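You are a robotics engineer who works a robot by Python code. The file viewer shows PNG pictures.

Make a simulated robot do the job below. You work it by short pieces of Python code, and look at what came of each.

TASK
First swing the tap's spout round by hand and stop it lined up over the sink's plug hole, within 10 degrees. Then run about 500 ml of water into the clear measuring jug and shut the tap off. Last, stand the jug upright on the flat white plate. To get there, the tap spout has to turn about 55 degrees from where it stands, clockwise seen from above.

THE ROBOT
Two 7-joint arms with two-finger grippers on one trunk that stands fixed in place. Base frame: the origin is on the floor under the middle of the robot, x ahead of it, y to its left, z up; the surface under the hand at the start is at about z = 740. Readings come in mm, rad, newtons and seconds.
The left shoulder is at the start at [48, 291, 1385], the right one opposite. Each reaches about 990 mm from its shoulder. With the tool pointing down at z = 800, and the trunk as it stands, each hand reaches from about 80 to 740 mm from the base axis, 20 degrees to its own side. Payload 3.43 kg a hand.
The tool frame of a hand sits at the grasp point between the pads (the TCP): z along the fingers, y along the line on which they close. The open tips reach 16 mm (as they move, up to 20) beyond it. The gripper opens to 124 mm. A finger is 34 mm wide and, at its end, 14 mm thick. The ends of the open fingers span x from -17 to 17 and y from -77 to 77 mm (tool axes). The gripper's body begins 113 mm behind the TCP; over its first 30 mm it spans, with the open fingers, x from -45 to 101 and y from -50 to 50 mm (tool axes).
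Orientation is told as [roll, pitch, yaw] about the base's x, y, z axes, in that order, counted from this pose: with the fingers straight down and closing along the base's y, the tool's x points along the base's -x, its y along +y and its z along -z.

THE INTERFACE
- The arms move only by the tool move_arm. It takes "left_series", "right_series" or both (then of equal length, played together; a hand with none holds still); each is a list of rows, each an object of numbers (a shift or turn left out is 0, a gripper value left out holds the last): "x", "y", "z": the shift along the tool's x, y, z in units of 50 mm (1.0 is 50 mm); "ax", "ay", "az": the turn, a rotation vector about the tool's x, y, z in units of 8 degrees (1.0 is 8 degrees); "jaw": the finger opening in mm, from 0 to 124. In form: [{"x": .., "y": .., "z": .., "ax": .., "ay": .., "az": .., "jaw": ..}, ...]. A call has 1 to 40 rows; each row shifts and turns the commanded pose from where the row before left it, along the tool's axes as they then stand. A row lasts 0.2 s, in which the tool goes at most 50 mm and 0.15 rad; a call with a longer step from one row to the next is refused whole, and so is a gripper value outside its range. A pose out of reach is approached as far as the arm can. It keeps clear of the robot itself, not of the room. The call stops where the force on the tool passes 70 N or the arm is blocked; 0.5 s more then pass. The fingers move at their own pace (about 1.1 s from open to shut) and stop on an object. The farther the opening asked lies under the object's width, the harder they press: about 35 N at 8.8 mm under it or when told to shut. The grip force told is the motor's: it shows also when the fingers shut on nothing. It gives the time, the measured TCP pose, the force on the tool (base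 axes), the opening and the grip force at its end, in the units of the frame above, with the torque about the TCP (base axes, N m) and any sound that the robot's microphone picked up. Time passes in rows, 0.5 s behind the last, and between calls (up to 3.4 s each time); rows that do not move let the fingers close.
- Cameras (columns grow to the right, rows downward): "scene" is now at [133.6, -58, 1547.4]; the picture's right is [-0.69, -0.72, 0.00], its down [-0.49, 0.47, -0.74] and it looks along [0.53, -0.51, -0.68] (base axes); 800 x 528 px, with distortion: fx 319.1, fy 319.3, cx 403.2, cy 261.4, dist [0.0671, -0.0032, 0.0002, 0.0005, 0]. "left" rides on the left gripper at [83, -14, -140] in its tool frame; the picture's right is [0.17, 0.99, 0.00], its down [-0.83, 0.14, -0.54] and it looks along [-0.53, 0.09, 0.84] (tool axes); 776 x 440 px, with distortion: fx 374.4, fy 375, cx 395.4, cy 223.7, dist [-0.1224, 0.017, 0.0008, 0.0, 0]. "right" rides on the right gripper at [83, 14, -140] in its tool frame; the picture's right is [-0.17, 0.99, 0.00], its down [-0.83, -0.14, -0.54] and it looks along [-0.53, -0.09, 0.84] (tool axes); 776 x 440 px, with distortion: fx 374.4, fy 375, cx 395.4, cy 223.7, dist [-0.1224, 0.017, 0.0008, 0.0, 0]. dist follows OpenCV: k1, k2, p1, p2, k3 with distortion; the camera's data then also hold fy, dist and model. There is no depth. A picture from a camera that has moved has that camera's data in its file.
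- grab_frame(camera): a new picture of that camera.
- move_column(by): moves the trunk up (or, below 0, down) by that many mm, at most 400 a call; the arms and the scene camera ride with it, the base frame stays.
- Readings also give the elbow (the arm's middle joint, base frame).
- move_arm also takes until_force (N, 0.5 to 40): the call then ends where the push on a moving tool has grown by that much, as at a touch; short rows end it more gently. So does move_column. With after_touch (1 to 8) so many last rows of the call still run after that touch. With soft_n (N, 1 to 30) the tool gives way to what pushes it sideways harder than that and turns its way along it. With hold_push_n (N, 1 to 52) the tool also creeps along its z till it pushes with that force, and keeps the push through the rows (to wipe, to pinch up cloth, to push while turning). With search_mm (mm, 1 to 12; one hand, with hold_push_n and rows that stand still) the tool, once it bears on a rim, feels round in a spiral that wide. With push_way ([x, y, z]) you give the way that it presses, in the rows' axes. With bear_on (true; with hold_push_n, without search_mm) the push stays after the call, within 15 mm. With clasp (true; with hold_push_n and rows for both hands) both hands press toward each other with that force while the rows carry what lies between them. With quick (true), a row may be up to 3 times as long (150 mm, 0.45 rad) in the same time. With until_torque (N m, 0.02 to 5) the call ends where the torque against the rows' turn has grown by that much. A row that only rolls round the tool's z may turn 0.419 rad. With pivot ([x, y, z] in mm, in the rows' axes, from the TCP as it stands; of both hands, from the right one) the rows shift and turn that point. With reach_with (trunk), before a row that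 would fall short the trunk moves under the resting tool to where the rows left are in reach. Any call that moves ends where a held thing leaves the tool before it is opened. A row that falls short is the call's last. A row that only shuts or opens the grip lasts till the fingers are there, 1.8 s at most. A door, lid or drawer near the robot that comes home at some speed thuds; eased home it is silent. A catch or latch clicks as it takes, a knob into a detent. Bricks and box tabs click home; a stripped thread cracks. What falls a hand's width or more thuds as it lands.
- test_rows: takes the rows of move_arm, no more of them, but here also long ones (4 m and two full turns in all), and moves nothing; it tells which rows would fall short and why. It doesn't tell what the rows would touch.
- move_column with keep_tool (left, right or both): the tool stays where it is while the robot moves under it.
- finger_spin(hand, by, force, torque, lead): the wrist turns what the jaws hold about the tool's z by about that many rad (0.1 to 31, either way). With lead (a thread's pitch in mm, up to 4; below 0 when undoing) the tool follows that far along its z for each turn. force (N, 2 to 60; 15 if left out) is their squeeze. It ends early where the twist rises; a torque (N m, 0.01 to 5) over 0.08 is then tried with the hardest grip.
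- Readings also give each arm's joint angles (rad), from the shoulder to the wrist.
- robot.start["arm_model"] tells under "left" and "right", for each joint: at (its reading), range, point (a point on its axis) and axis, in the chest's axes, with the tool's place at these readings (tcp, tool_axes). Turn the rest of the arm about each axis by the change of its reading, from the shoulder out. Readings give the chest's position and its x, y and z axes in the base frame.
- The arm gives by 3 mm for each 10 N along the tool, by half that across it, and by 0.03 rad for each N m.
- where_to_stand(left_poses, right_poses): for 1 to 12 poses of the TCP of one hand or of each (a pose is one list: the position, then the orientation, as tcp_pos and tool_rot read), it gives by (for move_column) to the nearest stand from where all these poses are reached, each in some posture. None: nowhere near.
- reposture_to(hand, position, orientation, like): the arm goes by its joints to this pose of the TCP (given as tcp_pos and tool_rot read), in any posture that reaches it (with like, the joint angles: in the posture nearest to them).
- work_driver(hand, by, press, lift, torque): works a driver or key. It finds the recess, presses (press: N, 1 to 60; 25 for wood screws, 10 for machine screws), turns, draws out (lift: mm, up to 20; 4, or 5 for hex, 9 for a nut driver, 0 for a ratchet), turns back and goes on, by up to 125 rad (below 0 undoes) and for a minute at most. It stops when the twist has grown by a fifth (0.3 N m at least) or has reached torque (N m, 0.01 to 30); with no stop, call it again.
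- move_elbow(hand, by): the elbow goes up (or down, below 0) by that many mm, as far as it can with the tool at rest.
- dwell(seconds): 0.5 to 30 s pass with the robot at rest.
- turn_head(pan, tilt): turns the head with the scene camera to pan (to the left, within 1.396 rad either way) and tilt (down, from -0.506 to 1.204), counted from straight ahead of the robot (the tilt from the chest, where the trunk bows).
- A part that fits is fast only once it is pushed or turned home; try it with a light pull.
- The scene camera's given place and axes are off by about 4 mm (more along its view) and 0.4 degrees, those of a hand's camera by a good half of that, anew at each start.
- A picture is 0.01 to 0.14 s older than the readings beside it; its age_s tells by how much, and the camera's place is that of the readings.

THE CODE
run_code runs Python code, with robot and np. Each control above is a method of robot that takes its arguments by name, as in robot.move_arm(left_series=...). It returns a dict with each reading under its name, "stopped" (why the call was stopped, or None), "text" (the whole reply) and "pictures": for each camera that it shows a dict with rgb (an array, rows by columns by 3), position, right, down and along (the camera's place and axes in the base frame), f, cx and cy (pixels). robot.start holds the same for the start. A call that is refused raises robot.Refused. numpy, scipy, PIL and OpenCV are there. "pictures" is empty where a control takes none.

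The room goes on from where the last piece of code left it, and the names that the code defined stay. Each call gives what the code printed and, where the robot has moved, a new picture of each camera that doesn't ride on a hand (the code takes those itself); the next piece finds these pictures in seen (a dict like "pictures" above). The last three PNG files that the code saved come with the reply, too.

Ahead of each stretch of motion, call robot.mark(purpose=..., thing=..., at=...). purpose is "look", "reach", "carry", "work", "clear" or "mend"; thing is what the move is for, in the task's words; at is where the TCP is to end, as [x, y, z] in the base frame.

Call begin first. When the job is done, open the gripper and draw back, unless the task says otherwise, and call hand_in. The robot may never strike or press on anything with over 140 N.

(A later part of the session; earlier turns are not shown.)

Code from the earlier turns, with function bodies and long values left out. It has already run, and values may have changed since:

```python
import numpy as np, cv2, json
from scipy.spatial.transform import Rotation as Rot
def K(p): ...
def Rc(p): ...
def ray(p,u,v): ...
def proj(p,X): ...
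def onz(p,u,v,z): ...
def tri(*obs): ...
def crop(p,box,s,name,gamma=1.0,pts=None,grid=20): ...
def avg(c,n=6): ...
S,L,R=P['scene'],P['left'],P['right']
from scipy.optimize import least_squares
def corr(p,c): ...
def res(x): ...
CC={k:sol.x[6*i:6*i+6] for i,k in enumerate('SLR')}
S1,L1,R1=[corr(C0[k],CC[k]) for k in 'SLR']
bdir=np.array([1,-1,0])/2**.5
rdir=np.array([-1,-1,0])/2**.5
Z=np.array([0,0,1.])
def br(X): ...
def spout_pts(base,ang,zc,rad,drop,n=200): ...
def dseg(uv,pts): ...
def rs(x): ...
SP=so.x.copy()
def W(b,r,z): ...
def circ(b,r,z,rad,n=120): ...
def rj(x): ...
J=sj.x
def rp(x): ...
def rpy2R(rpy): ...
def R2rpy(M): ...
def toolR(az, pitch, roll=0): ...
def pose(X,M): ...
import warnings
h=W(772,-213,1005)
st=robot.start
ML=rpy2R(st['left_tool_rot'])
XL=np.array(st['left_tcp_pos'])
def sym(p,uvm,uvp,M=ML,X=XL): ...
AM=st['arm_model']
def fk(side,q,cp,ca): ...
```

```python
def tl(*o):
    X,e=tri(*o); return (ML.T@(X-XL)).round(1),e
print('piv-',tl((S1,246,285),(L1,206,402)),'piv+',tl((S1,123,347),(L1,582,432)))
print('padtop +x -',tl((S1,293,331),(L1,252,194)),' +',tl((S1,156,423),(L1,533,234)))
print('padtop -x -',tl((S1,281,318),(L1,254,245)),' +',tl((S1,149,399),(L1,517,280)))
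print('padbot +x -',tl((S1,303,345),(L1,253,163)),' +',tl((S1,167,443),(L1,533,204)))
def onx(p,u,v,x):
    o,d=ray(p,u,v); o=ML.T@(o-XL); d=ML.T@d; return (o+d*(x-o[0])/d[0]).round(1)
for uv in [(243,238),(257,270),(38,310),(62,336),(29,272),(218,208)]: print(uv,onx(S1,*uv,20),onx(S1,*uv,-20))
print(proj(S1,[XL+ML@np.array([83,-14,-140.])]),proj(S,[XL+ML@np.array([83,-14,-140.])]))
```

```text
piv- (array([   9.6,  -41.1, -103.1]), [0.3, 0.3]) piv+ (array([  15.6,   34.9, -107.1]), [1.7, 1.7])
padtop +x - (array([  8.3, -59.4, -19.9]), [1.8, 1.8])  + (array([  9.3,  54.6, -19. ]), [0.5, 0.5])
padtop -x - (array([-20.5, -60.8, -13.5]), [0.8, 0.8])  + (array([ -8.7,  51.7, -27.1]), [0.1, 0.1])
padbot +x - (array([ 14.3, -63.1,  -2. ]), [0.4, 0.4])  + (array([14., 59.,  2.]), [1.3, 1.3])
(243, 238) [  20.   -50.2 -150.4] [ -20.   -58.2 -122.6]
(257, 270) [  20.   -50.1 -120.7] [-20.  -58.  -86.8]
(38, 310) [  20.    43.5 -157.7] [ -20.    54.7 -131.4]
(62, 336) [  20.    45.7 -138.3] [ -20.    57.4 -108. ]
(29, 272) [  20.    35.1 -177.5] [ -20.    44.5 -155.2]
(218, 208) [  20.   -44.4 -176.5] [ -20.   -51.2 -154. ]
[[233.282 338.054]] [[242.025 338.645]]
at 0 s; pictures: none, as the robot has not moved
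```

```python
from scipy.spatial.transform import Slerp, RotationSpline
from scipy.interpolate import CubicSpline, PchipInterpolator
last=dict(robot.start)
def cur(): return np.array(last['right_tcp_pos'],float), rpy2R(last['right_tool_rot'])
def rows_from(poses,start=None):
    X,M=start if start is not None else cur(); rows=[]
    for q in poses:
        X2,M2=q[0],q[1]; d=M.T@(X2-X)/50; a=np.degrees(Rot.from_matrix(M.T@M2).as_rotvec())/8
        r=dict(zip(['x','y','z','ax','ay','az'],map(float,np.r_[d,a])))
        if len(q)>2 and q[2] is not None: r['jaw']=float(q[2])
        rows.append(r); X,M=X2,M2
    return rows
base=W(SP[0],SP[1],0)
def sdir(ang): return -bdir*np.cos(ang)+rdir*np.sin(ang)
def spt(ang,t): return base+Z*(SP[3]+SP[4]*np.sin(t))+sdir(ang)*SP[4]*(1+np.cos(t))   # t: elevation on the arc, from the outlet side
a0=SP[2]
for roll in [180]:
  for pit in [50,60,75]:
    t=np.radians(min(pit,55))
    seq=[(spt(a0,t)-70*toolR(-45+np.degrees(a0),pit,roll)[:,2],toolR(-45+np.degrees(a0),pit,roll))]
    seq+=[(spt(a,t),toolR(-45+np.degrees(a),pit,roll)) for a in np.linspace(a0,0,4)]
    seq+=[(spt(0,t)-70*toolR(-45,pit,roll)[:,2],toolR(-45,pit,roll))]
    Mj=toolR(-29,45,roll); Xj=W(J[0],J[1],1005)
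    seq+=[(Xj-120*Mj[:,2],Mj),(Xj,Mj),(Xj+40*Z,Mj),(W(826,60,1045),toolR(-35,45,roll)),(W(820,144,840),toolR(-35,45,roll))]
    r=robot.test_rows(right_series=rows_from(seq)); print(roll,pit,r['text'],[k for k in r])
```

```text
180 50 right hand would fall short: row 7, 11 (row 7: joint 5, 7 at its end (1 is at the shoulder); short by 176.0 mm and 0.122 rad; another posture of the arm reaches the last pose; with reach_with the robot looks for a place from which the rows are in reach) ['stopped', 'text', 'right hand would fall short', 'pictures']
180 60 right hand would fall short: row 11 (row 11: joint 1 at its end (1 is at the shoulder); short by 9.0 mm and 0.0 rad; another posture of the arm reaches the last pose; with reach_with the robot looks for a place from which the rows are in reach) ['stopped', 'text', 'right hand would fall short', 'pictures']
180 75 right hand would fall short: row 11 (row 11: joint 1 at its end (1 is at the shoulder); short by 9.0 mm and 0.0 rad; another posture of the arm reaches the last pose; with reach_with the robot looks for a place from which the rows are in reach) ['stopped', 'text', 'right hand would fall short', 'pictures']
at 0 s; pictures: scene
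```

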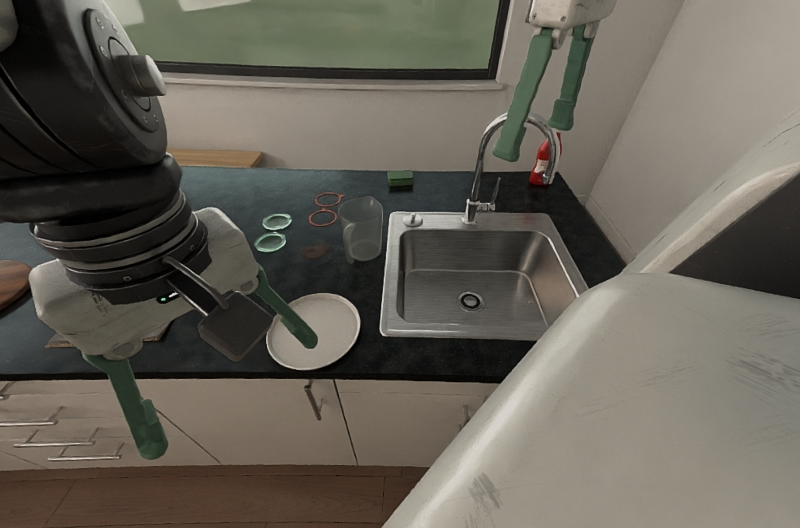

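```python
mR=AM['right']; lo,hi=np.array(mR['range']).T
_p0=np.array(mR['point'],float);_a0=np.array(mR['axis'],float);_a0/=np.linalg.norm(_a0,axis=1)[:,None];_q0=np.array(mR['at']);_t0=np.array(mR['tcp'],float);_T0=np.array(mR['tool_axes'],float).T
def rod(a,t):
    Kx=np.array([[0,-a[2],a[1]],[a[2],0,-a[0]],[-a[1],a[0],0]]); return np.eye(3)+np.sin(t)*Kx+(1-np.cos(t))*Kx@Kx
def fkJ(q,cp=None,ca=None):
    A=np.array(last['chest axes'] if ca is None else ca).T; t=np.array(last['chest position'] if cp is None else cp,float); ps=[];as_=[]
    for i in range(7):
        ps.append(A@_p0[i]+t);as_.append(A@_a0[i]); Ri=rod(_a0[i],q[i]-_q0[i]); t=t+A@(_p0[i]-Ri@_p0[i]); A=A@Ri
    X=A@_t0+t; ps=np.array(ps);as_=np.array(as_)
    return X,A@_T0,np.vstack([np.cross(as_,X-ps).T/300,as_.T]),ps
def ik(q,X,M,it=40,ns=0.0,**kw):
    q=np.array(q,float)
    for k in range(it):
        x,m,Jm,ps=fkJ(q,**kw); e=np.r_[(X-x)/300,Rot.from_matrix(M@m.T).as_rotvec()]
        if np.linalg.norm(e)<1e-4 and (ns==0 or k>3): break
        Ji=Jm.T@np.linalg.inv(Jm@Jm.T+1e-3*np.eye(6)); dq=Ji@e
        if ns and k<3: dq+=(np.eye(7)-Ji@Jm)@(-ns*((q-(lo+hi)/2)/((hi-lo)/2))**3)
        dq*=min(1,0.4/np.abs(dq).max()); q=np.clip(q+dq,lo,hi)
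    return q,np.linalg.norm(e),ps
def track(seq,ns=0.05,q=None,show=True):
    q=np.array(last['right_joint angles'] if q is None else q); X,M=fkJ(q)[:2]
    for s in seq:
        rv=Rot.from_matrix(s[1]@M.T).as_rotvec(); n=int(max(np.linalg.norm(s[0]-X)/30,np.linalg.norm(rv)/.12))+1
        for u in np.arange(1,n+1)/n: q,e,ps=ik(q,X+(s[0]-X)*u,Rot.from_rotvec(rv*u).as_matrix()@M,it=12,ns=ns)
        X,M=s[0],s[1]
        if show: print(br(X),q.round(2),round(e,3),'elbow',ps[3].round(),'wrist',ps[5].round())
    return q
track(seq)
def allik(X,M,n=60,**kw):
    rng=np.random.default_rng(0);o=[]
    for i in range(n):
        q,e,ps=ik(lo+(hi-lo)*rng.random(7),X,M,it=60,**kw)
        if e<2e-3:o.append((q,ps))
    o.sort(key=lambda a:-a[1][3][2]); return o
for q,ps in allik(*seq[-1]): print(q.round(2),ps[3].round())
```

```text
[ 915.9  278.8 1312.9] [-0.15  2.28 -0.32  0.86 -0.85  1.15  1.36] 0.0 elbow [ 185. -590. 1588.] wrist [ 388. -854. 1550.]
[ 926.7  264.3 1245.3] [-0.21  2.2  -0.21  0.93 -0.8   0.99  1.42] 0.0 elbow [ 186. -607. 1559.] wrist [ 406. -851. 1482.]
[ 894.3  231.2 1245.3] [ 0.01  2.15 -0.11  1.22 -0.99  0.66  1.74] 0.0 elbow [ 142. -615. 1573.] wrist [ 406. -785. 1482.]
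[ 873.6  189.8 1245.3] [ 0.03  2.15  0.01  1.39 -1.08  0.47  2.16] 0.0 elbow [ 140. -613. 1578.] wrist [ 427. -723. 1482.]
[ 866.5  144.  1245.3] [-0.1   2.21  0.16  1.43 -1.14  0.4   2.58] 0.0 elbow [ 174. -596. 1585.] wrist [ 466. -670. 1482.]
[ 848.3  144.  1312.9] [-0.    2.29  0.16  1.42 -1.24  0.49  2.54] 0.0 elbow [ 159. -579. 1617.] wrist [ 453. -657. 1550.]
[ 778.9 -164.4 1089.9] [-1.02  2.35  1.08  1.81 -1.15 -0.71  3.  ] 0.047 elbow [ 334. -546. 1436.] wrist [ 515. -351. 1263.]
[ 860.5 -187.7 1005. ] [-1.15  2.44  0.94  1.43 -0.75 -0.6   2.76] 0.022 elbow [ 360. -519. 1396.] wrist [ 591. -392. 1182.]
[ 860.5 -187.7 1045. ] [-1.09  2.42  0.97  1.48 -0.83 -0.58  2.77] 0.0 elbow [ 353. -526. 1415.] wrist [ 590. -392. 1218.]
[ 826.   60. 1045.] [-0.78  1.8   0.69  1.97 -0.75 -0.78  2.58] 0.0 elbow [ 154. -662. 1410.] wrist [ 400. -527. 1218.]
[820. 144. 840.] [-1.15  2.13  0.17  1.64  0.18 -0.76  2.59] 0.169 elbow [ 257. -616. 1373.] wrist [ 359. -582. 1035.]
[ 1.73  1.21 -2.57  1.64  0.12 -0.74  2.32] [ 194. -645. 1333.]
[ 1.73  1.21 -2.57  1.64  0.12 -0.74  2.32] [ 194. -645. 1333.]
[ 1.73  1.21 -2.57  1.64  0.12 -0.74  2.32] [ 194. -645. 1333.]
[ 1.73  1.21 -2.57  1.64  0.12 -0.74  2.32] [ 194. -645. 1333.]
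[ 1.59  1.27 -2.35  1.64  0.1  -0.73  2.23] [ 172. -652. 1322.]
[ 1.54  1.28 -2.29  1.64  0.09 -0.73  2.21] [ 167. -653. 1319.]
[ 1.41  1.3  -2.12  1.64  0.08 -0.73  2.16] [ 154. -655. 1311.]
[ 1.4   1.31 -2.11  1.64  0.08 -0.73  2.15] [ 153. -655. 1310.]
[ 1.74  0.22  2.51  1.63  0.26 -0.91 -2.56] [ 411. -394. 1304.]
[ 1.12  1.33 -1.75  1.64  0.05 -0.72  2.06] [ 131. -658. 1295.]
[ 1.68  0.13  2.42  1.63  0.25 -0.93 -2.4 ] [ 413. -364. 1282.]
[ 0.8   1.33 -1.36  1.64  0.03 -0.72  1.97] [ 111. -657. 1279.]
[ 1.67  0.12  2.4   1.63  0.24 -0.93 -2.38] [ 413. -359. 1278.]
[ 0.39  1.27 -0.82  1.64 -0.01 -0.72  1.81] [  79. -652. 1250.]
[ 0.03  0.97 -0.13  1.64 -0.12 -0.74  1.39] [  14. -606. 1163.]
[ 1.29 -0.16  1.93  1.64  0.09 -0.99 -1.6 ] [ 359. -258. 1159.]
[ 1.28 -0.17  1.92  1.64  0.08 -0.99 -1.57] [ 356. -256. 1154.]
[ 0.01  0.9  -0.04  1.64 -0.14 -0.74  1.31] [   6. -591. 1145.]
[ 0.02  0.75  0.12  1.63 -0.18 -0.76  1.12] [  -5. -556. 1109.]
[ 0.02  0.74  0.13  1.63 -0.19 -0.76  1.1 ] [  -6. -553. 1106.]
[ 1.08 -0.22  1.7   1.64 -0.01 -1.   -1.23] [ 309. -239. 1105.]
[ 1.03 -0.22  1.64  1.64 -0.03 -1.   -1.15] [ 296. -237. 1093.]
[ 0.04  0.61  0.25  1.63 -0.22 -0.78  0.94] [  -7. -520. 1078.]
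[ 0.05  0.57  0.28  1.63 -0.23 -0.79  0.89] [  -6. -508. 1069.]
[ 0.83 -0.21  1.41  1.64 -0.12 -0.98 -0.81] [ 240. -242. 1053.]
[ 0.15  0.33  0.51  1.63 -0.26 -0.83  0.55] [  15. -432. 1026.]
[ 0.29  0.12  0.74  1.63 -0.27 -0.88  0.2 ] [  60. -360. 1005.]
[ 0.36  0.05  0.84  1.63 -0.26 -0.9   0.05] [  85. -333. 1002.]
at 0 s; pictures: none, as the robot has not moved
```

```python
def boxpts(x,y,z,step=12):
    g=[np.linspace(a,b,max(2,int(abs(b-a)/step)+1)) for a,b in (x,y,z)]
    p=np.array(np.meshgrid(*g)).reshape(3,-1).T
    m=np.zeros(len(p),bool)
    for i,(a,b) in enumerate((x,y,z)): m|=np.isclose(p[:,i],a)|np.isclose(p[:,i],b)
    return p[m]
BODY=np.vstack([boxpts((-30,30),(-52,52),(-165,-113)),boxpts((-18,18),(-50,50),(-113,-95)),boxpts((62,104),(-6,34),(-162,-120)),boxpts((30,80),(4,24),(-185,-150)),
  np.array([[48*np.cos(a),48*np.sin(a),z] for a in np.linspace(0,6.28,24) for z in np.linspace(-280,-165,10)])])
def fingers(w):
    o=[]
    for z in np.linspace(-100,19,18):
        u=(z+104)/107; yc=38+(w/2+7-38)*u; hw=17 if z>-5 else 12
        o+=[[x,s*(yc+d),z] for x in (-hw,0,hw) for s in(-1,1) for d in(-7,7)]
    return np.array(o)
from scipy.spatial import cKDTree
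def clr(X,M,obst,rad,w=60):
    T=cKDTree(obst); return round(T.query(X+BODY@M.T)[0].min()-rad), round(T.query(X+fingers(w)@M.T)[0].min()-rad)
sp0=spout_pts(base,*SP[2:])
qs=np.array(last['right_joint angles'])
for pit in [20,35]:
  for azo in [0,-15]:
    M=toolR(-45+np.degrees(a0)+azo,pit,180); Xp=spt(a0,np.radians(pit))-90*M[:,2]
    print('pit',pit,azo,Xp)
    so_=[s for s in allik(Xp,M,40) if s[0][1]<1.5 and abs(s[0][2])<1.5]
    for q,ps in so_[::2]:
        path=[fkJ(qs+(q-qs)*u) for u in np.linspace(0,1,15)]
        d=(Xp-path[0][0]);d/=np.linalg.norm(d)
        print(q.round(2),ps[3].round(),'dev',round(max(np.linalg.norm(np.cross(p[0]-Xp,d)) for p in path)),'clr',min(min(clr(p[0],p[1],sp0,12,124)) for p in path))
```

```text
pit 20 0 [ 350.123 -859.271 1230.579]
[-1.15  1.05  1.47  1.36 -0.53  0.78  1.13] [-114. -641. 1365.] dev 229 clr -11
[-1.08  1.05  1.47  1.34 -0.63  0.76  1.06] [-111. -642. 1354.] dev 222 clr -11
[-0.36  1.09  1.49  1.14 -1.4   0.38  0.6 ] [ -45. -647. 1266.] dev 191 clr 9
[-0.28  1.09  1.49  1.11 -1.46  0.31  0.57] [ -35. -647. 1259.] dev 193 clr 19
pit 20 -15 [ 349.843 -837.195 1230.579]
[-1.15  0.89  1.44  1.72 -0.36  0.35  1.36] [-167. -611. 1359.] dev 247 clr -7
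[-1.12  0.89  1.44  1.72 -0.39  0.35  1.34] [-166. -611. 1353.] dev 244 clr -7
[-0.32  0.85  1.49  1.63 -1.19  0.08  0.98] [ -87. -603. 1201.] dev 190 clr 14
pit 35 0 [ 372.242 -856.074 1273.512]
pit 35 -15 [ 371.999 -836.83  1273.512]
at 0 s; pictures: none, as the robot has not moved
```

```python
sp1=spout_pts(base,0,*SP[3:])
pit=65;t=np.radians(55)
def Ms(a): return toolR(-45+np.degrees(a),pit,180)
seq=[(spt(a0,t)-70*Ms(a0)[:,2],Ms(a0))]+[(spt(a,t),Ms(a)) for a in np.linspace(a0,0,4)]+[(spt(0,t)-70*Ms(0)[:,2],Ms(0)),(W(800,20,1290),toolR(-38,60,180))]
q1=track(seq)
jugpts=np.vstack([circ(J[0],J[1],z,48+(z-912)/147*10.7,30) for z in np.linspace(912,1059,12)]+[[W(772,-214,z) for z in np.linspace(944,1050,10)]])
for roll in [180,0]:
    Mj=toolR(-29,45,roll); Xp=W(J[0],J[1],1005)-200*Mj[:,2]
    print(roll,Xp)
    for q,ps in [s for s in allik(Xp,Mj,40) if s[0][1]<1.5 ][::2]:
        path=[fkJ(q1+(q-q1)*u) for u in np.linspace(0,1,15)]
        d=(Xp-path[0][0]);d/=np.linalg.norm(d)
        print(q.round(2),ps[3].round(),'dev',round(max(np.linalg.norm(np.cross(p[0]-Xp,d)) for p in path)),'clr',min(min(clr(p[0],p[1],sp1,12,124)) for p in path),min(min(clr(p[0],p[1],jugpts,0,124)) for p in path))
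```

```text
[ 909.   288.  1308.8] [ 0.15  2.16 -0.34  1.03 -0.85  0.96  1.34] 0.0 elbow [ 112. -618. 1580.] wrist [ 337. -861. 1531.]
[ 926.7  264.3 1245.3] [ 0.05  2.07 -0.24  1.06 -0.78  0.84  1.4 ] 0.0 elbow [ 126. -632. 1548.] wrist [ 366. -857. 1467.]
[ 894.3  231.2 1245.3] [ 0.33  2.02 -0.23  1.39 -0.95  0.45  1.76] 0.0 elbow [  78. -641. 1546.] wrist [ 367. -779. 1467.]
[ 873.6  189.8 1245.3] [ 0.28  2.04 -0.09  1.59 -1.04  0.22  2.22] 0.0 elbow [  86. -636. 1554.] wrist [ 391. -705. 1467.]
[ 866.5  144.  1245.3] [ 0.04  2.14  0.12  1.64 -1.1   0.14  2.68] 0.0 elbow [ 137. -614. 1577.] wrist [ 438. -641. 1467.]
[ 836.9  144.  1308.8] [ 0.17  2.19  0.13  1.68 -1.22  0.22  2.69] 0.0 elbow [ 113. -601. 1605.] wrist [ 417. -620. 1531.]
[ 800.   20. 1290.] [-0.03  2.3   0.34  1.87 -1.12  0.1   2.93] 0.0 elbow [ 166. -572. 1622.] wrist [ 455. -504. 1502.]
180 [ 617.522 -407.141 1146.421]
[ 2.4   0.7  -2.28  2.05 -1.24 -0.59 -2.91] [ 329. -520. 1519.] dev 243 clr -10 54
[ 2.18  0.8  -1.94  2.03 -1.47 -0.66 -2.97] [ 329. -547. 1457.] dev 248 clr -5 52
[ 1.18  0.81 -1.04  2.05  1.17 -1.94  0.25] [ 275. -550. 1210.] dev 116 clr 17 86
[ 0.76  0.33 -0.09  2.1  -0.2  -1.85  0.74] [ 232. -413. 1068.] dev 118 clr 19 75
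0 [ 617.522 -407.141 1146.421]
[ 2.56  0.54 -2.57  2.07 -1.01 -0.52  0.3 ] [ 330. -475. 1574.] dev 236 clr 20 81
[ 2.18  0.8  -1.94  2.03 -1.47 -0.66  0.18] [ 329. -547. 1457.] dev 248 clr 11 56
[ 2.18  0.8  -1.94  2.03 -1.47 -0.66  0.18] [ 329. -547. 1457.] dev 248 clr 11 56
[ 1.1   0.78 -0.92  2.06  1.05 -1.92 -2.86] [ 267. -544. 1191.] dev 115 clr 40 95
[ 0.77  0.39 -0.16  2.1  -0.05 -1.84 -2.46] [ 231. -433. 1076.] dev 116 clr 29 83
at 0 s; pictures: none, as the robot has not moved
```

```python
pre=[(spt(a0,t)-70*Ms(a0)[:,2],Ms(a0)),(spt(a0,t),Ms(a0)),(spt(0,t),Ms(0)),(spt(0,t)-60*Ms(0)[:,2],Ms(0))]
for roll in [180,0]:
  for pj in [45,50,55]:
    for azs in [-30,-15]:
      Mj=toolR(-29,pj,roll); Xj=W(J[0],J[1],1010); Mk=toolR(azs,pj,roll); Xk=W(820,144,843); Ml=toolR(0,60,90); Xl=W(1016,209,1060)
      seq=pre+[(W(780,-20,1240),toolR(-35,55,180 if roll else 90)),(Xj-120*Mj[:,2],Mj),(Xj,Mj),(Xj+40*Z,Mj),(W(826,60,1045),Mk),(Xk,Mk),(Xk-150*Mk[:,2],Mk),(W(800,300,1050),toolR(0,55,(roll+90)/2)),(Xl,Ml),(W(800,300,1050),toolR(0,55,(roll+90)/2)),(Xk,Mk),(W(780,40,1045),Mk),(W(572,-267,1045),toolR(0,pj,roll)),(W(572,-267,1015),toolR(0,pj,roll))]
      try: r=robot.test_rows(right_series=rows_from(seq))['text']
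      except Exception as e: r=str(e)
      print(roll,pj,azs,r)
print(toolR(0,60,90))
```

```text
180 45 -30 right hand would fall short: row 10, 15, 18 (row 10: joint 1 at its end (1 is at the shoulder); short by 8.0 mm and 0.0 rad; another posture of the arm reaches the last pose; with reach_with the robot looks for a place from which the rows are in reach)
180 45 -15 right hand would fall short: row 10, 15, 18 (row 10: joint 1 at its end (1 is at the shoulder); short by 16.0 mm and 0.0 rad; another posture of the arm reaches the last pose; with reach_with the robot looks for a place from which the rows are in reach)
180 50 -30 every row is in reach
180 50 -15 every row is in reach
180 55 -30 every row is in reach
180 55 -15 every row is in reach
0 45 -30 right hand would fall short: row 10, 15, 18 (row 10: joint 1 at its end (1 is at the shoulder); short by 7.0 mm and 0.0 rad; another posture of the arm reaches the last pose; with reach_with the robot looks for a place from which the rows are in reach)
0 45 -15 right hand would fall short: row 10, 15, 18 (row 10: joint 1 at its end (1 is at the shoulder); short by 15.0 mm and 0.0 rad; another posture of the arm reaches the last pose; with reach_with the robot looks for a place from which the rows are in reach)
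0 50 -30 every row is in reach
0 50 -15 every row is in reach
0 55 -30 every row is in reach
0 55 -15 every row is in reach
[[ 0.    -0.866  0.5  ]
 [-1.    -0.     0.   ]
 [ 0.    -0.5   -0.866]]
at 0 s; pictures: scene
```

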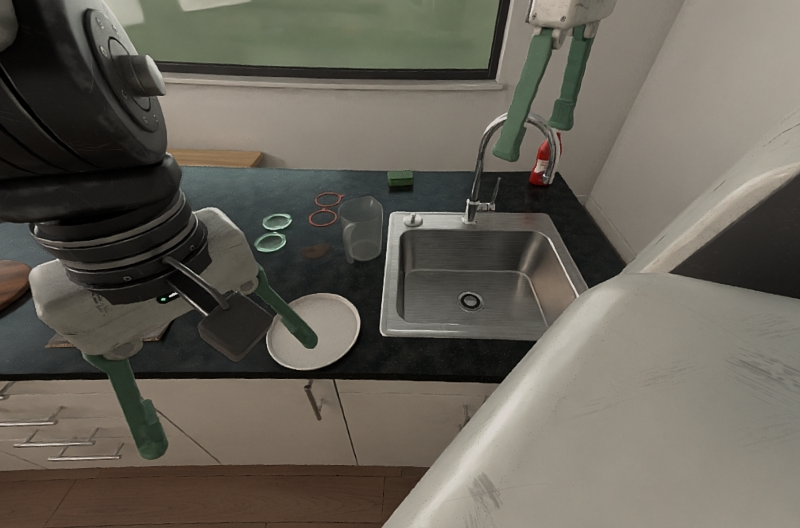

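```python
def plan(wps,v=40,w=0.13,jaw=None,start=None,ramp=2.0,jaw0=None):
    X,M=start if start is not None else cur()
    Xs=np.array([X]+[q[0] for q in wps]); Rs=Rot.from_matrix([M]+[q[1] for q in wps])
    seg=[max(np.linalg.norm(Xs[i+1]-Xs[i])/v,(Rs[i+1]*Rs[i].inv()).magnitude()/w,1e-3) for i in range(len(wps))]
    s=np.r_[0,np.cumsum(seg)]
    fx=PchipInterpolator(s,Xs@np.array([bdir,rdir,Z]).T); f=lambda u: fx(u)@np.array([bdir,rdir,Z]); fr=Slerp(s,Rs)
    u=np.linspace(0,s[-1],600); p=f(u); r=fr(u)
    c=np.r_[0,np.cumsum(np.maximum(np.linalg.norm(np.diff(p,axis=0),axis=1)/v,(r[1:]*r[:-1].inv()).magnitude()/w)+1e-9)]
    n=1
    while True:
        k=np.arange(n)+.5; sp_=np.minimum(1,np.minimum(k,n-k)/ramp) if ramp else np.ones(n)
        if sp_.sum()>=c[-1]: break
        n+=1
    uu=np.interp(np.cumsum(sp_)/sp_.sum()*c[-1],c,u)
    j0=last['right_width'] if jaw0 is None else jaw0
    return [(f(a),fr(min(a,s[-1])).as_matrix(),None if jaw is None else jaw) for i,a in enumerate(uu)]
def show(r):
    print('t',r['clock'],'stopped',r['stopped'],'tcp',r['right_tcp_pos'],br(r['right_tcp_pos']),'rot',r['right_tool_rot'],'F',r['right_ft_force'],'T',r['right_ft_torque'],'w',r['right_width'],r['right_finger_force'],'q',r['right_joint angles'],'chest',r.get('chest position'))
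    ex=[k for k in r if k not in robot.start]
    if ex: print({k:r[k] for k in ex})
def go(poses,**kw):
    global last
    r=robot.move_arm(right_series=rows_from(poses),**kw); last.update(r); show(r); return r
def pathclr(poses,obst,rad,w): 
    c=np.array([clr(p[0],p[1],obst,rad,w) for p in poses]); return c.min(0)
def snap(c,n=4):
    p=avg(c,n); return corr(p,CC[c[0].upper()])
def full(p,name,s=2,g=0.8,pts=None): crop(p,(0,0,p['rgb'].shape[1],p['rgb'].shape[0]),s,name,g,pts,grid=50)
Xg=spt(a0,t); Mg=Ms(a0); Xp=Xg-65*Mg[:,2]
ps=plan([(Xp+np.array([-35,70,45]),toolR(6,70,180)),(Xp,Mg)],jaw=56)
print(len(ps),pathclr(ps,sp0,12,56),pathclr(ps[:6],sp0,12,124))
robot.mark(purpose='reach',thing="tap's spout",at=[float(v) for v in Xg])
r=go(ps)
R2=snap('right');S2=snap('scene')
full(R2,'a.png',pts=proj(R2,sp0[::8])); full(S2,'b.png')
```

```text
12 [147  40] [246 138]
t 2.9 stopped None tcp [441.0, -847.1, 1304.5] [ 910.8  287.2 1304.5] rot [0.001, -0.438, 0.145] F [-0.3, -0.3, -0.7] T [-0.01, -0.03, -0.02] w 56.0 0.0 q [0.138, 2.133, -0.283, 1.007, -0.908, 0.935, 1.299] chest [28.8, -0.3, 1390.7]
{"right joints allow a turn about the tool's z of": [2.094, -5.934]}
at 3 s; pictures: scene, a.png, b.png
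```

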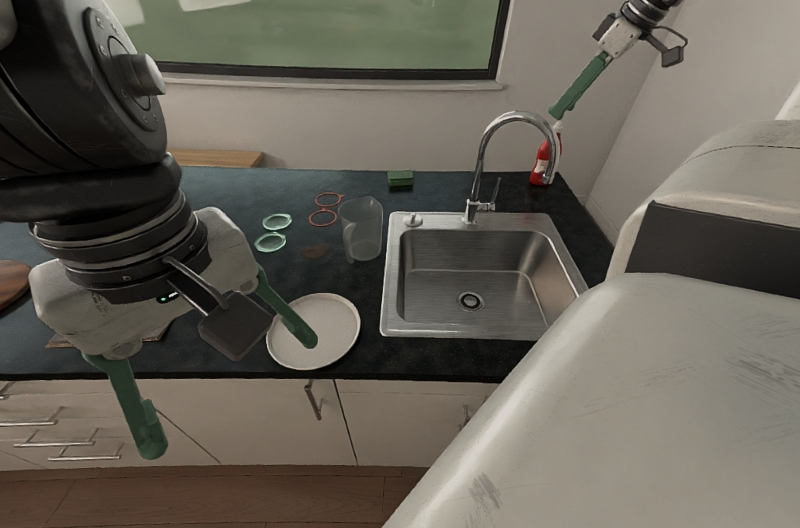

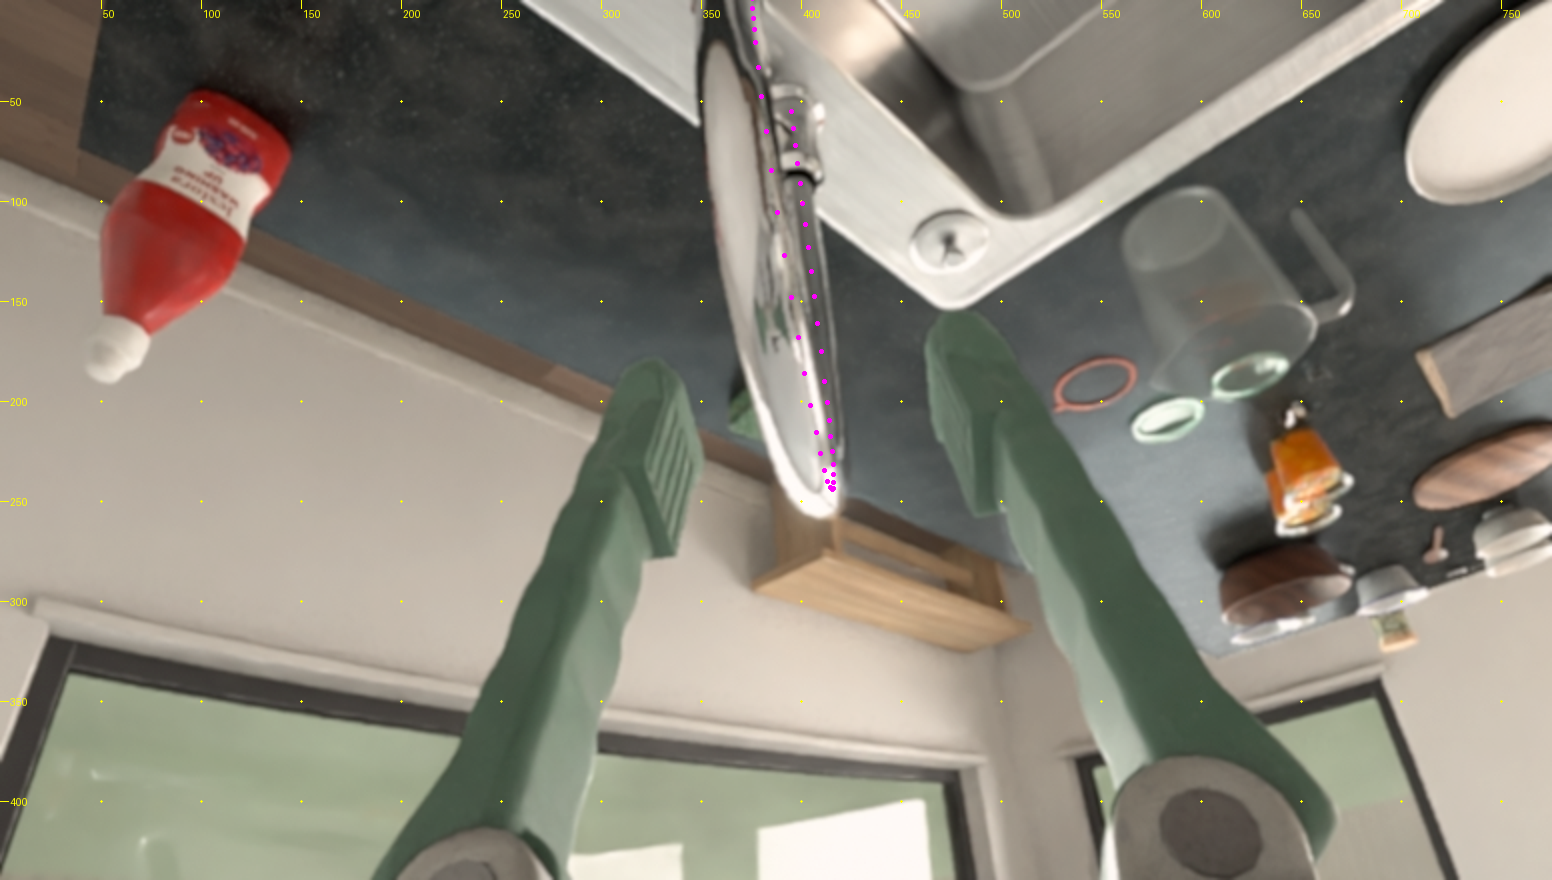

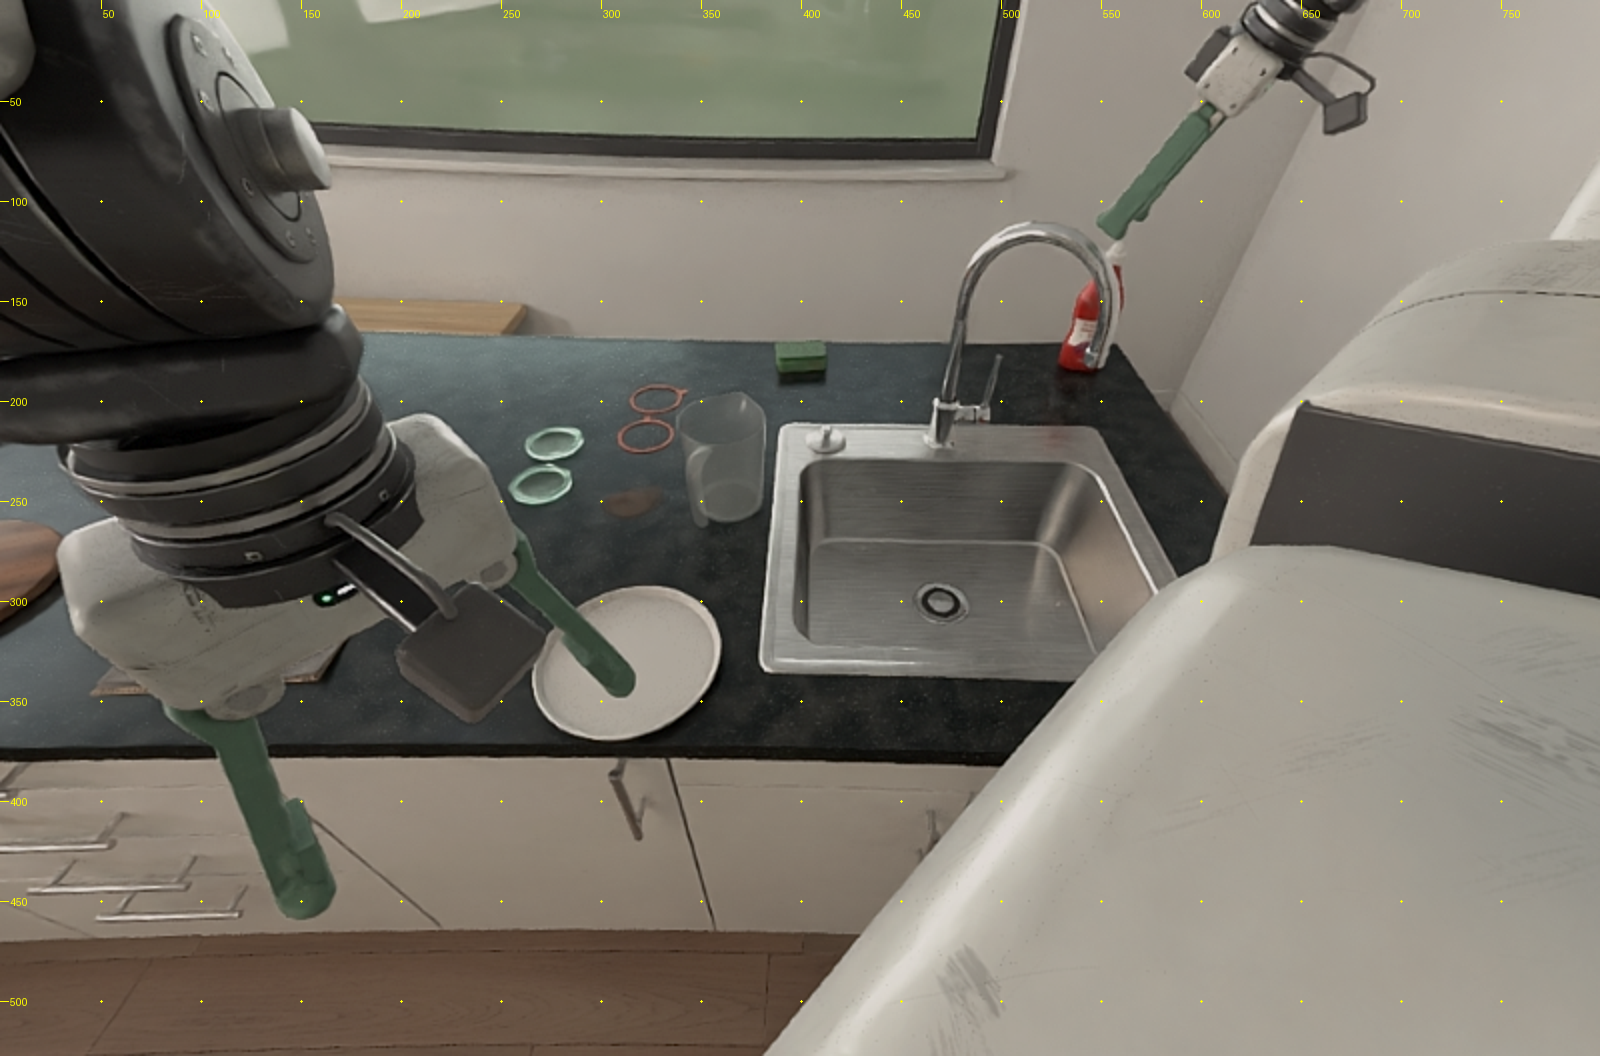

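```python
crop(R2,(320,0,520,270),5,'a.png',0.8)
crop(R2,(510,80,700,230),7,'b.png',0.7)
M_,X_=cur()[1],cur()[0]
def onxt(p,u,v,x,M,X):
    o,d=ray(p,u,v); o=M.T@(o-X); d=M.T@d; return (o+d*(x-o[0])/d[0]).round(1)
print(onxt(R2,320,229,12,M_,X_),onxt(R2,337,277,-12,M_,X_),onxt(R2,337,193,15,M_,X_),onxt(R2,350,228,-15,M_,X_))
print(onxt(R2,487,205,12,M_,X_),onxt(R2,487,256,-12,M_,X_),onxt(R2,467,171,15,M_,X_),onxt(R2,465,207,-15,M_,X_))
```

```text
[ 12.  -24.8 -25.7] [-12.  -25.  -24.4] [ 15.  -20.6  -5.2] [-15.  -24.5  15.3]
[ 12.   34.8 -25.8] [-12.   34.4 -23.8] [15.  31.8 -3.3] [-15.   32.3  19.4]
at 3 s; pictures: a.png, b.png
```

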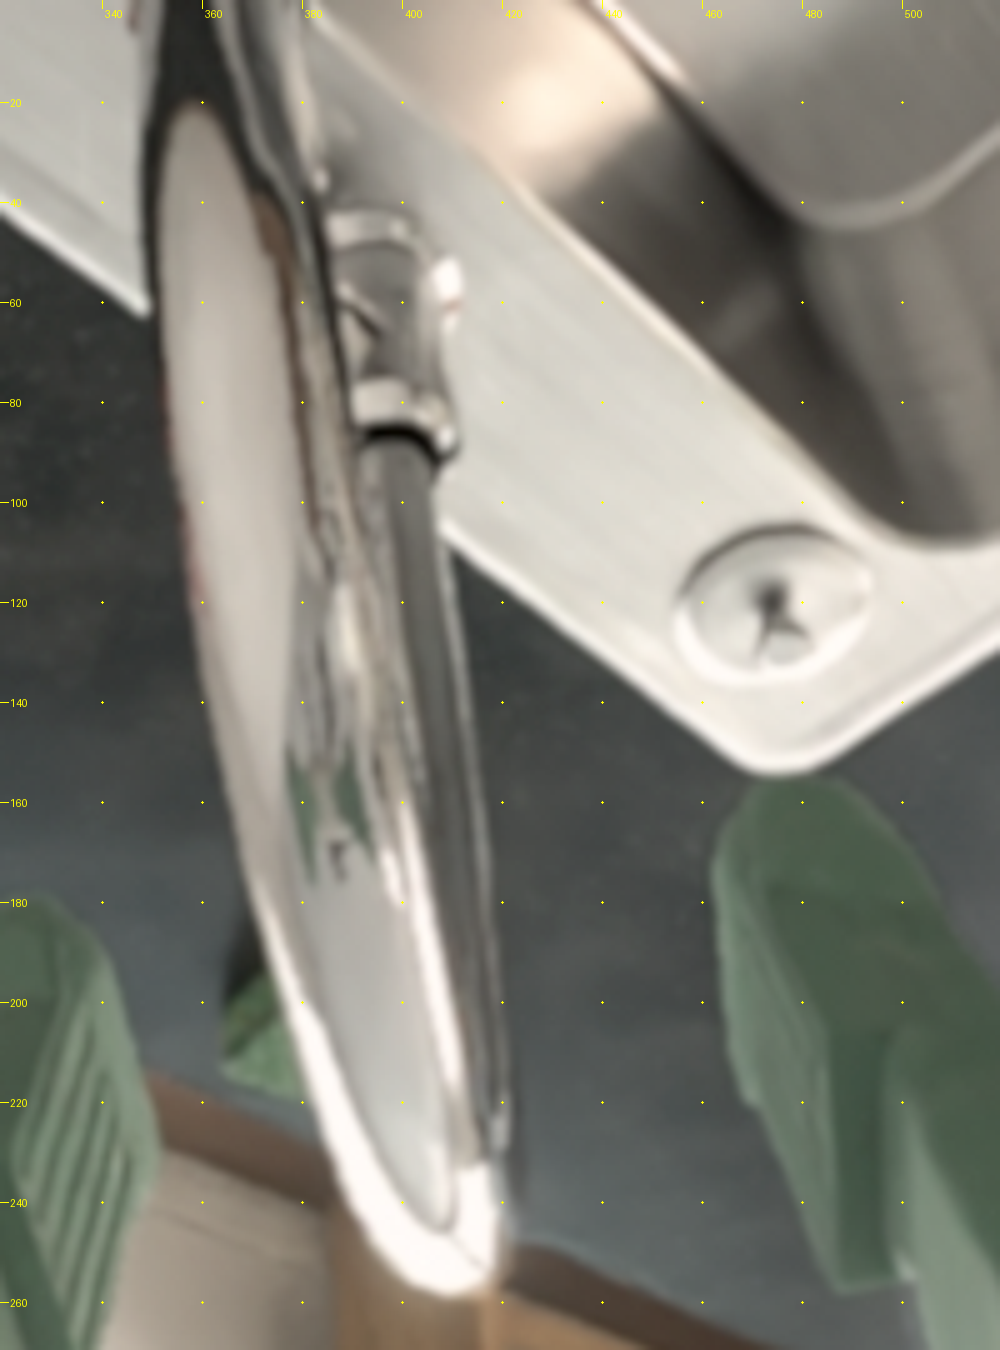

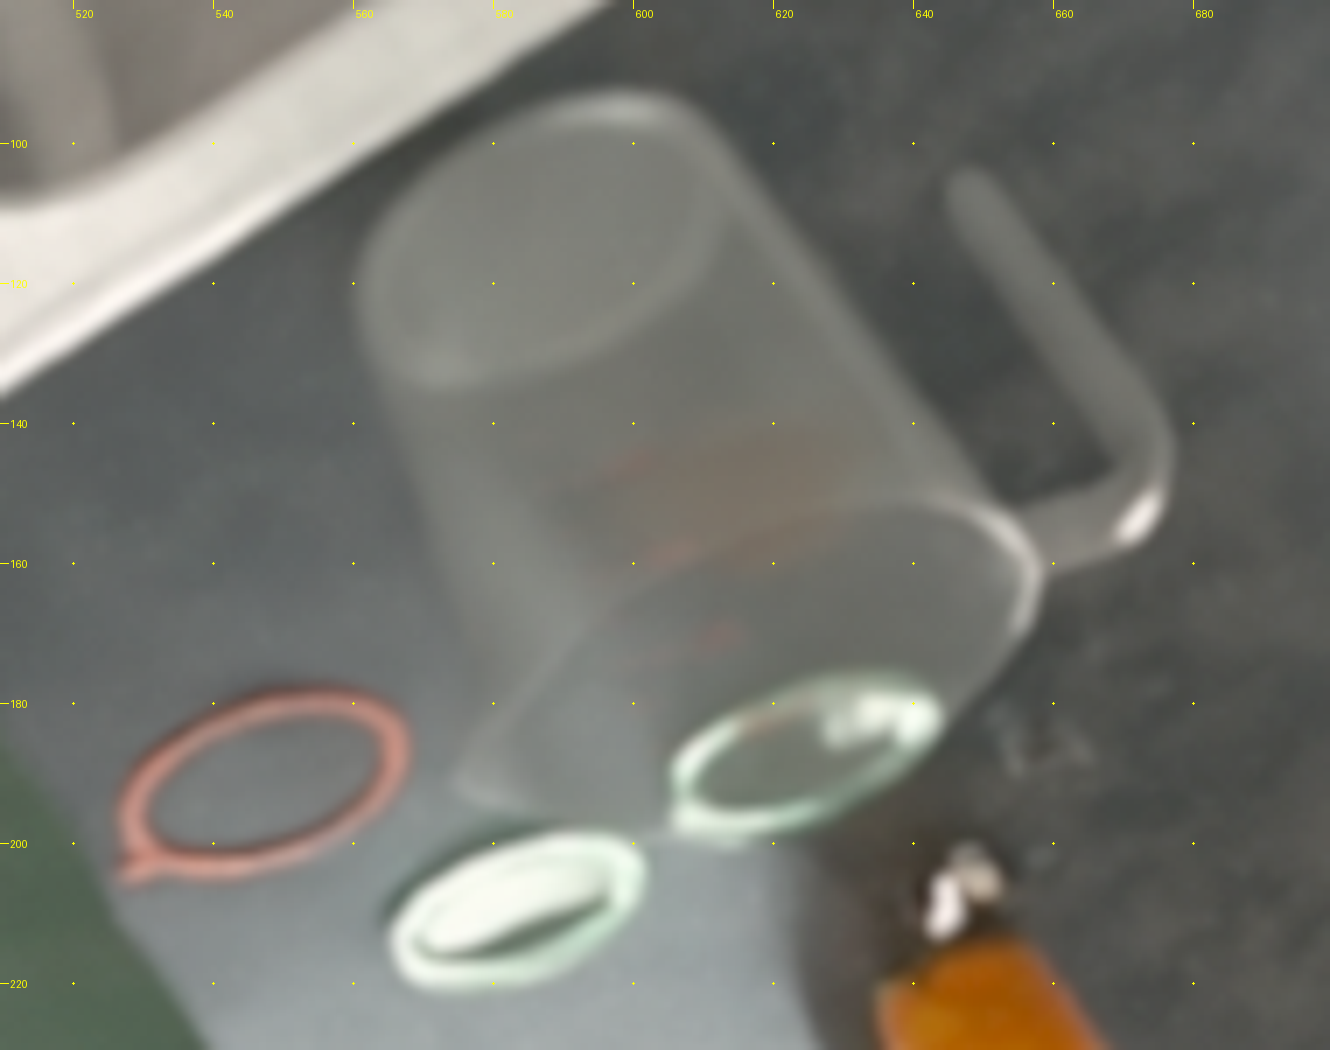

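```python
crop(R,(170,130,690,440),3,'a.png',0.6)
crop(R2,(170,130,690,440),3,'b.png',0.6)
crop(S2,(500,0,700,140),7,'c.png',0.7)
```

```text
at 3 s; pictures: a.png, b.png, c.png
```

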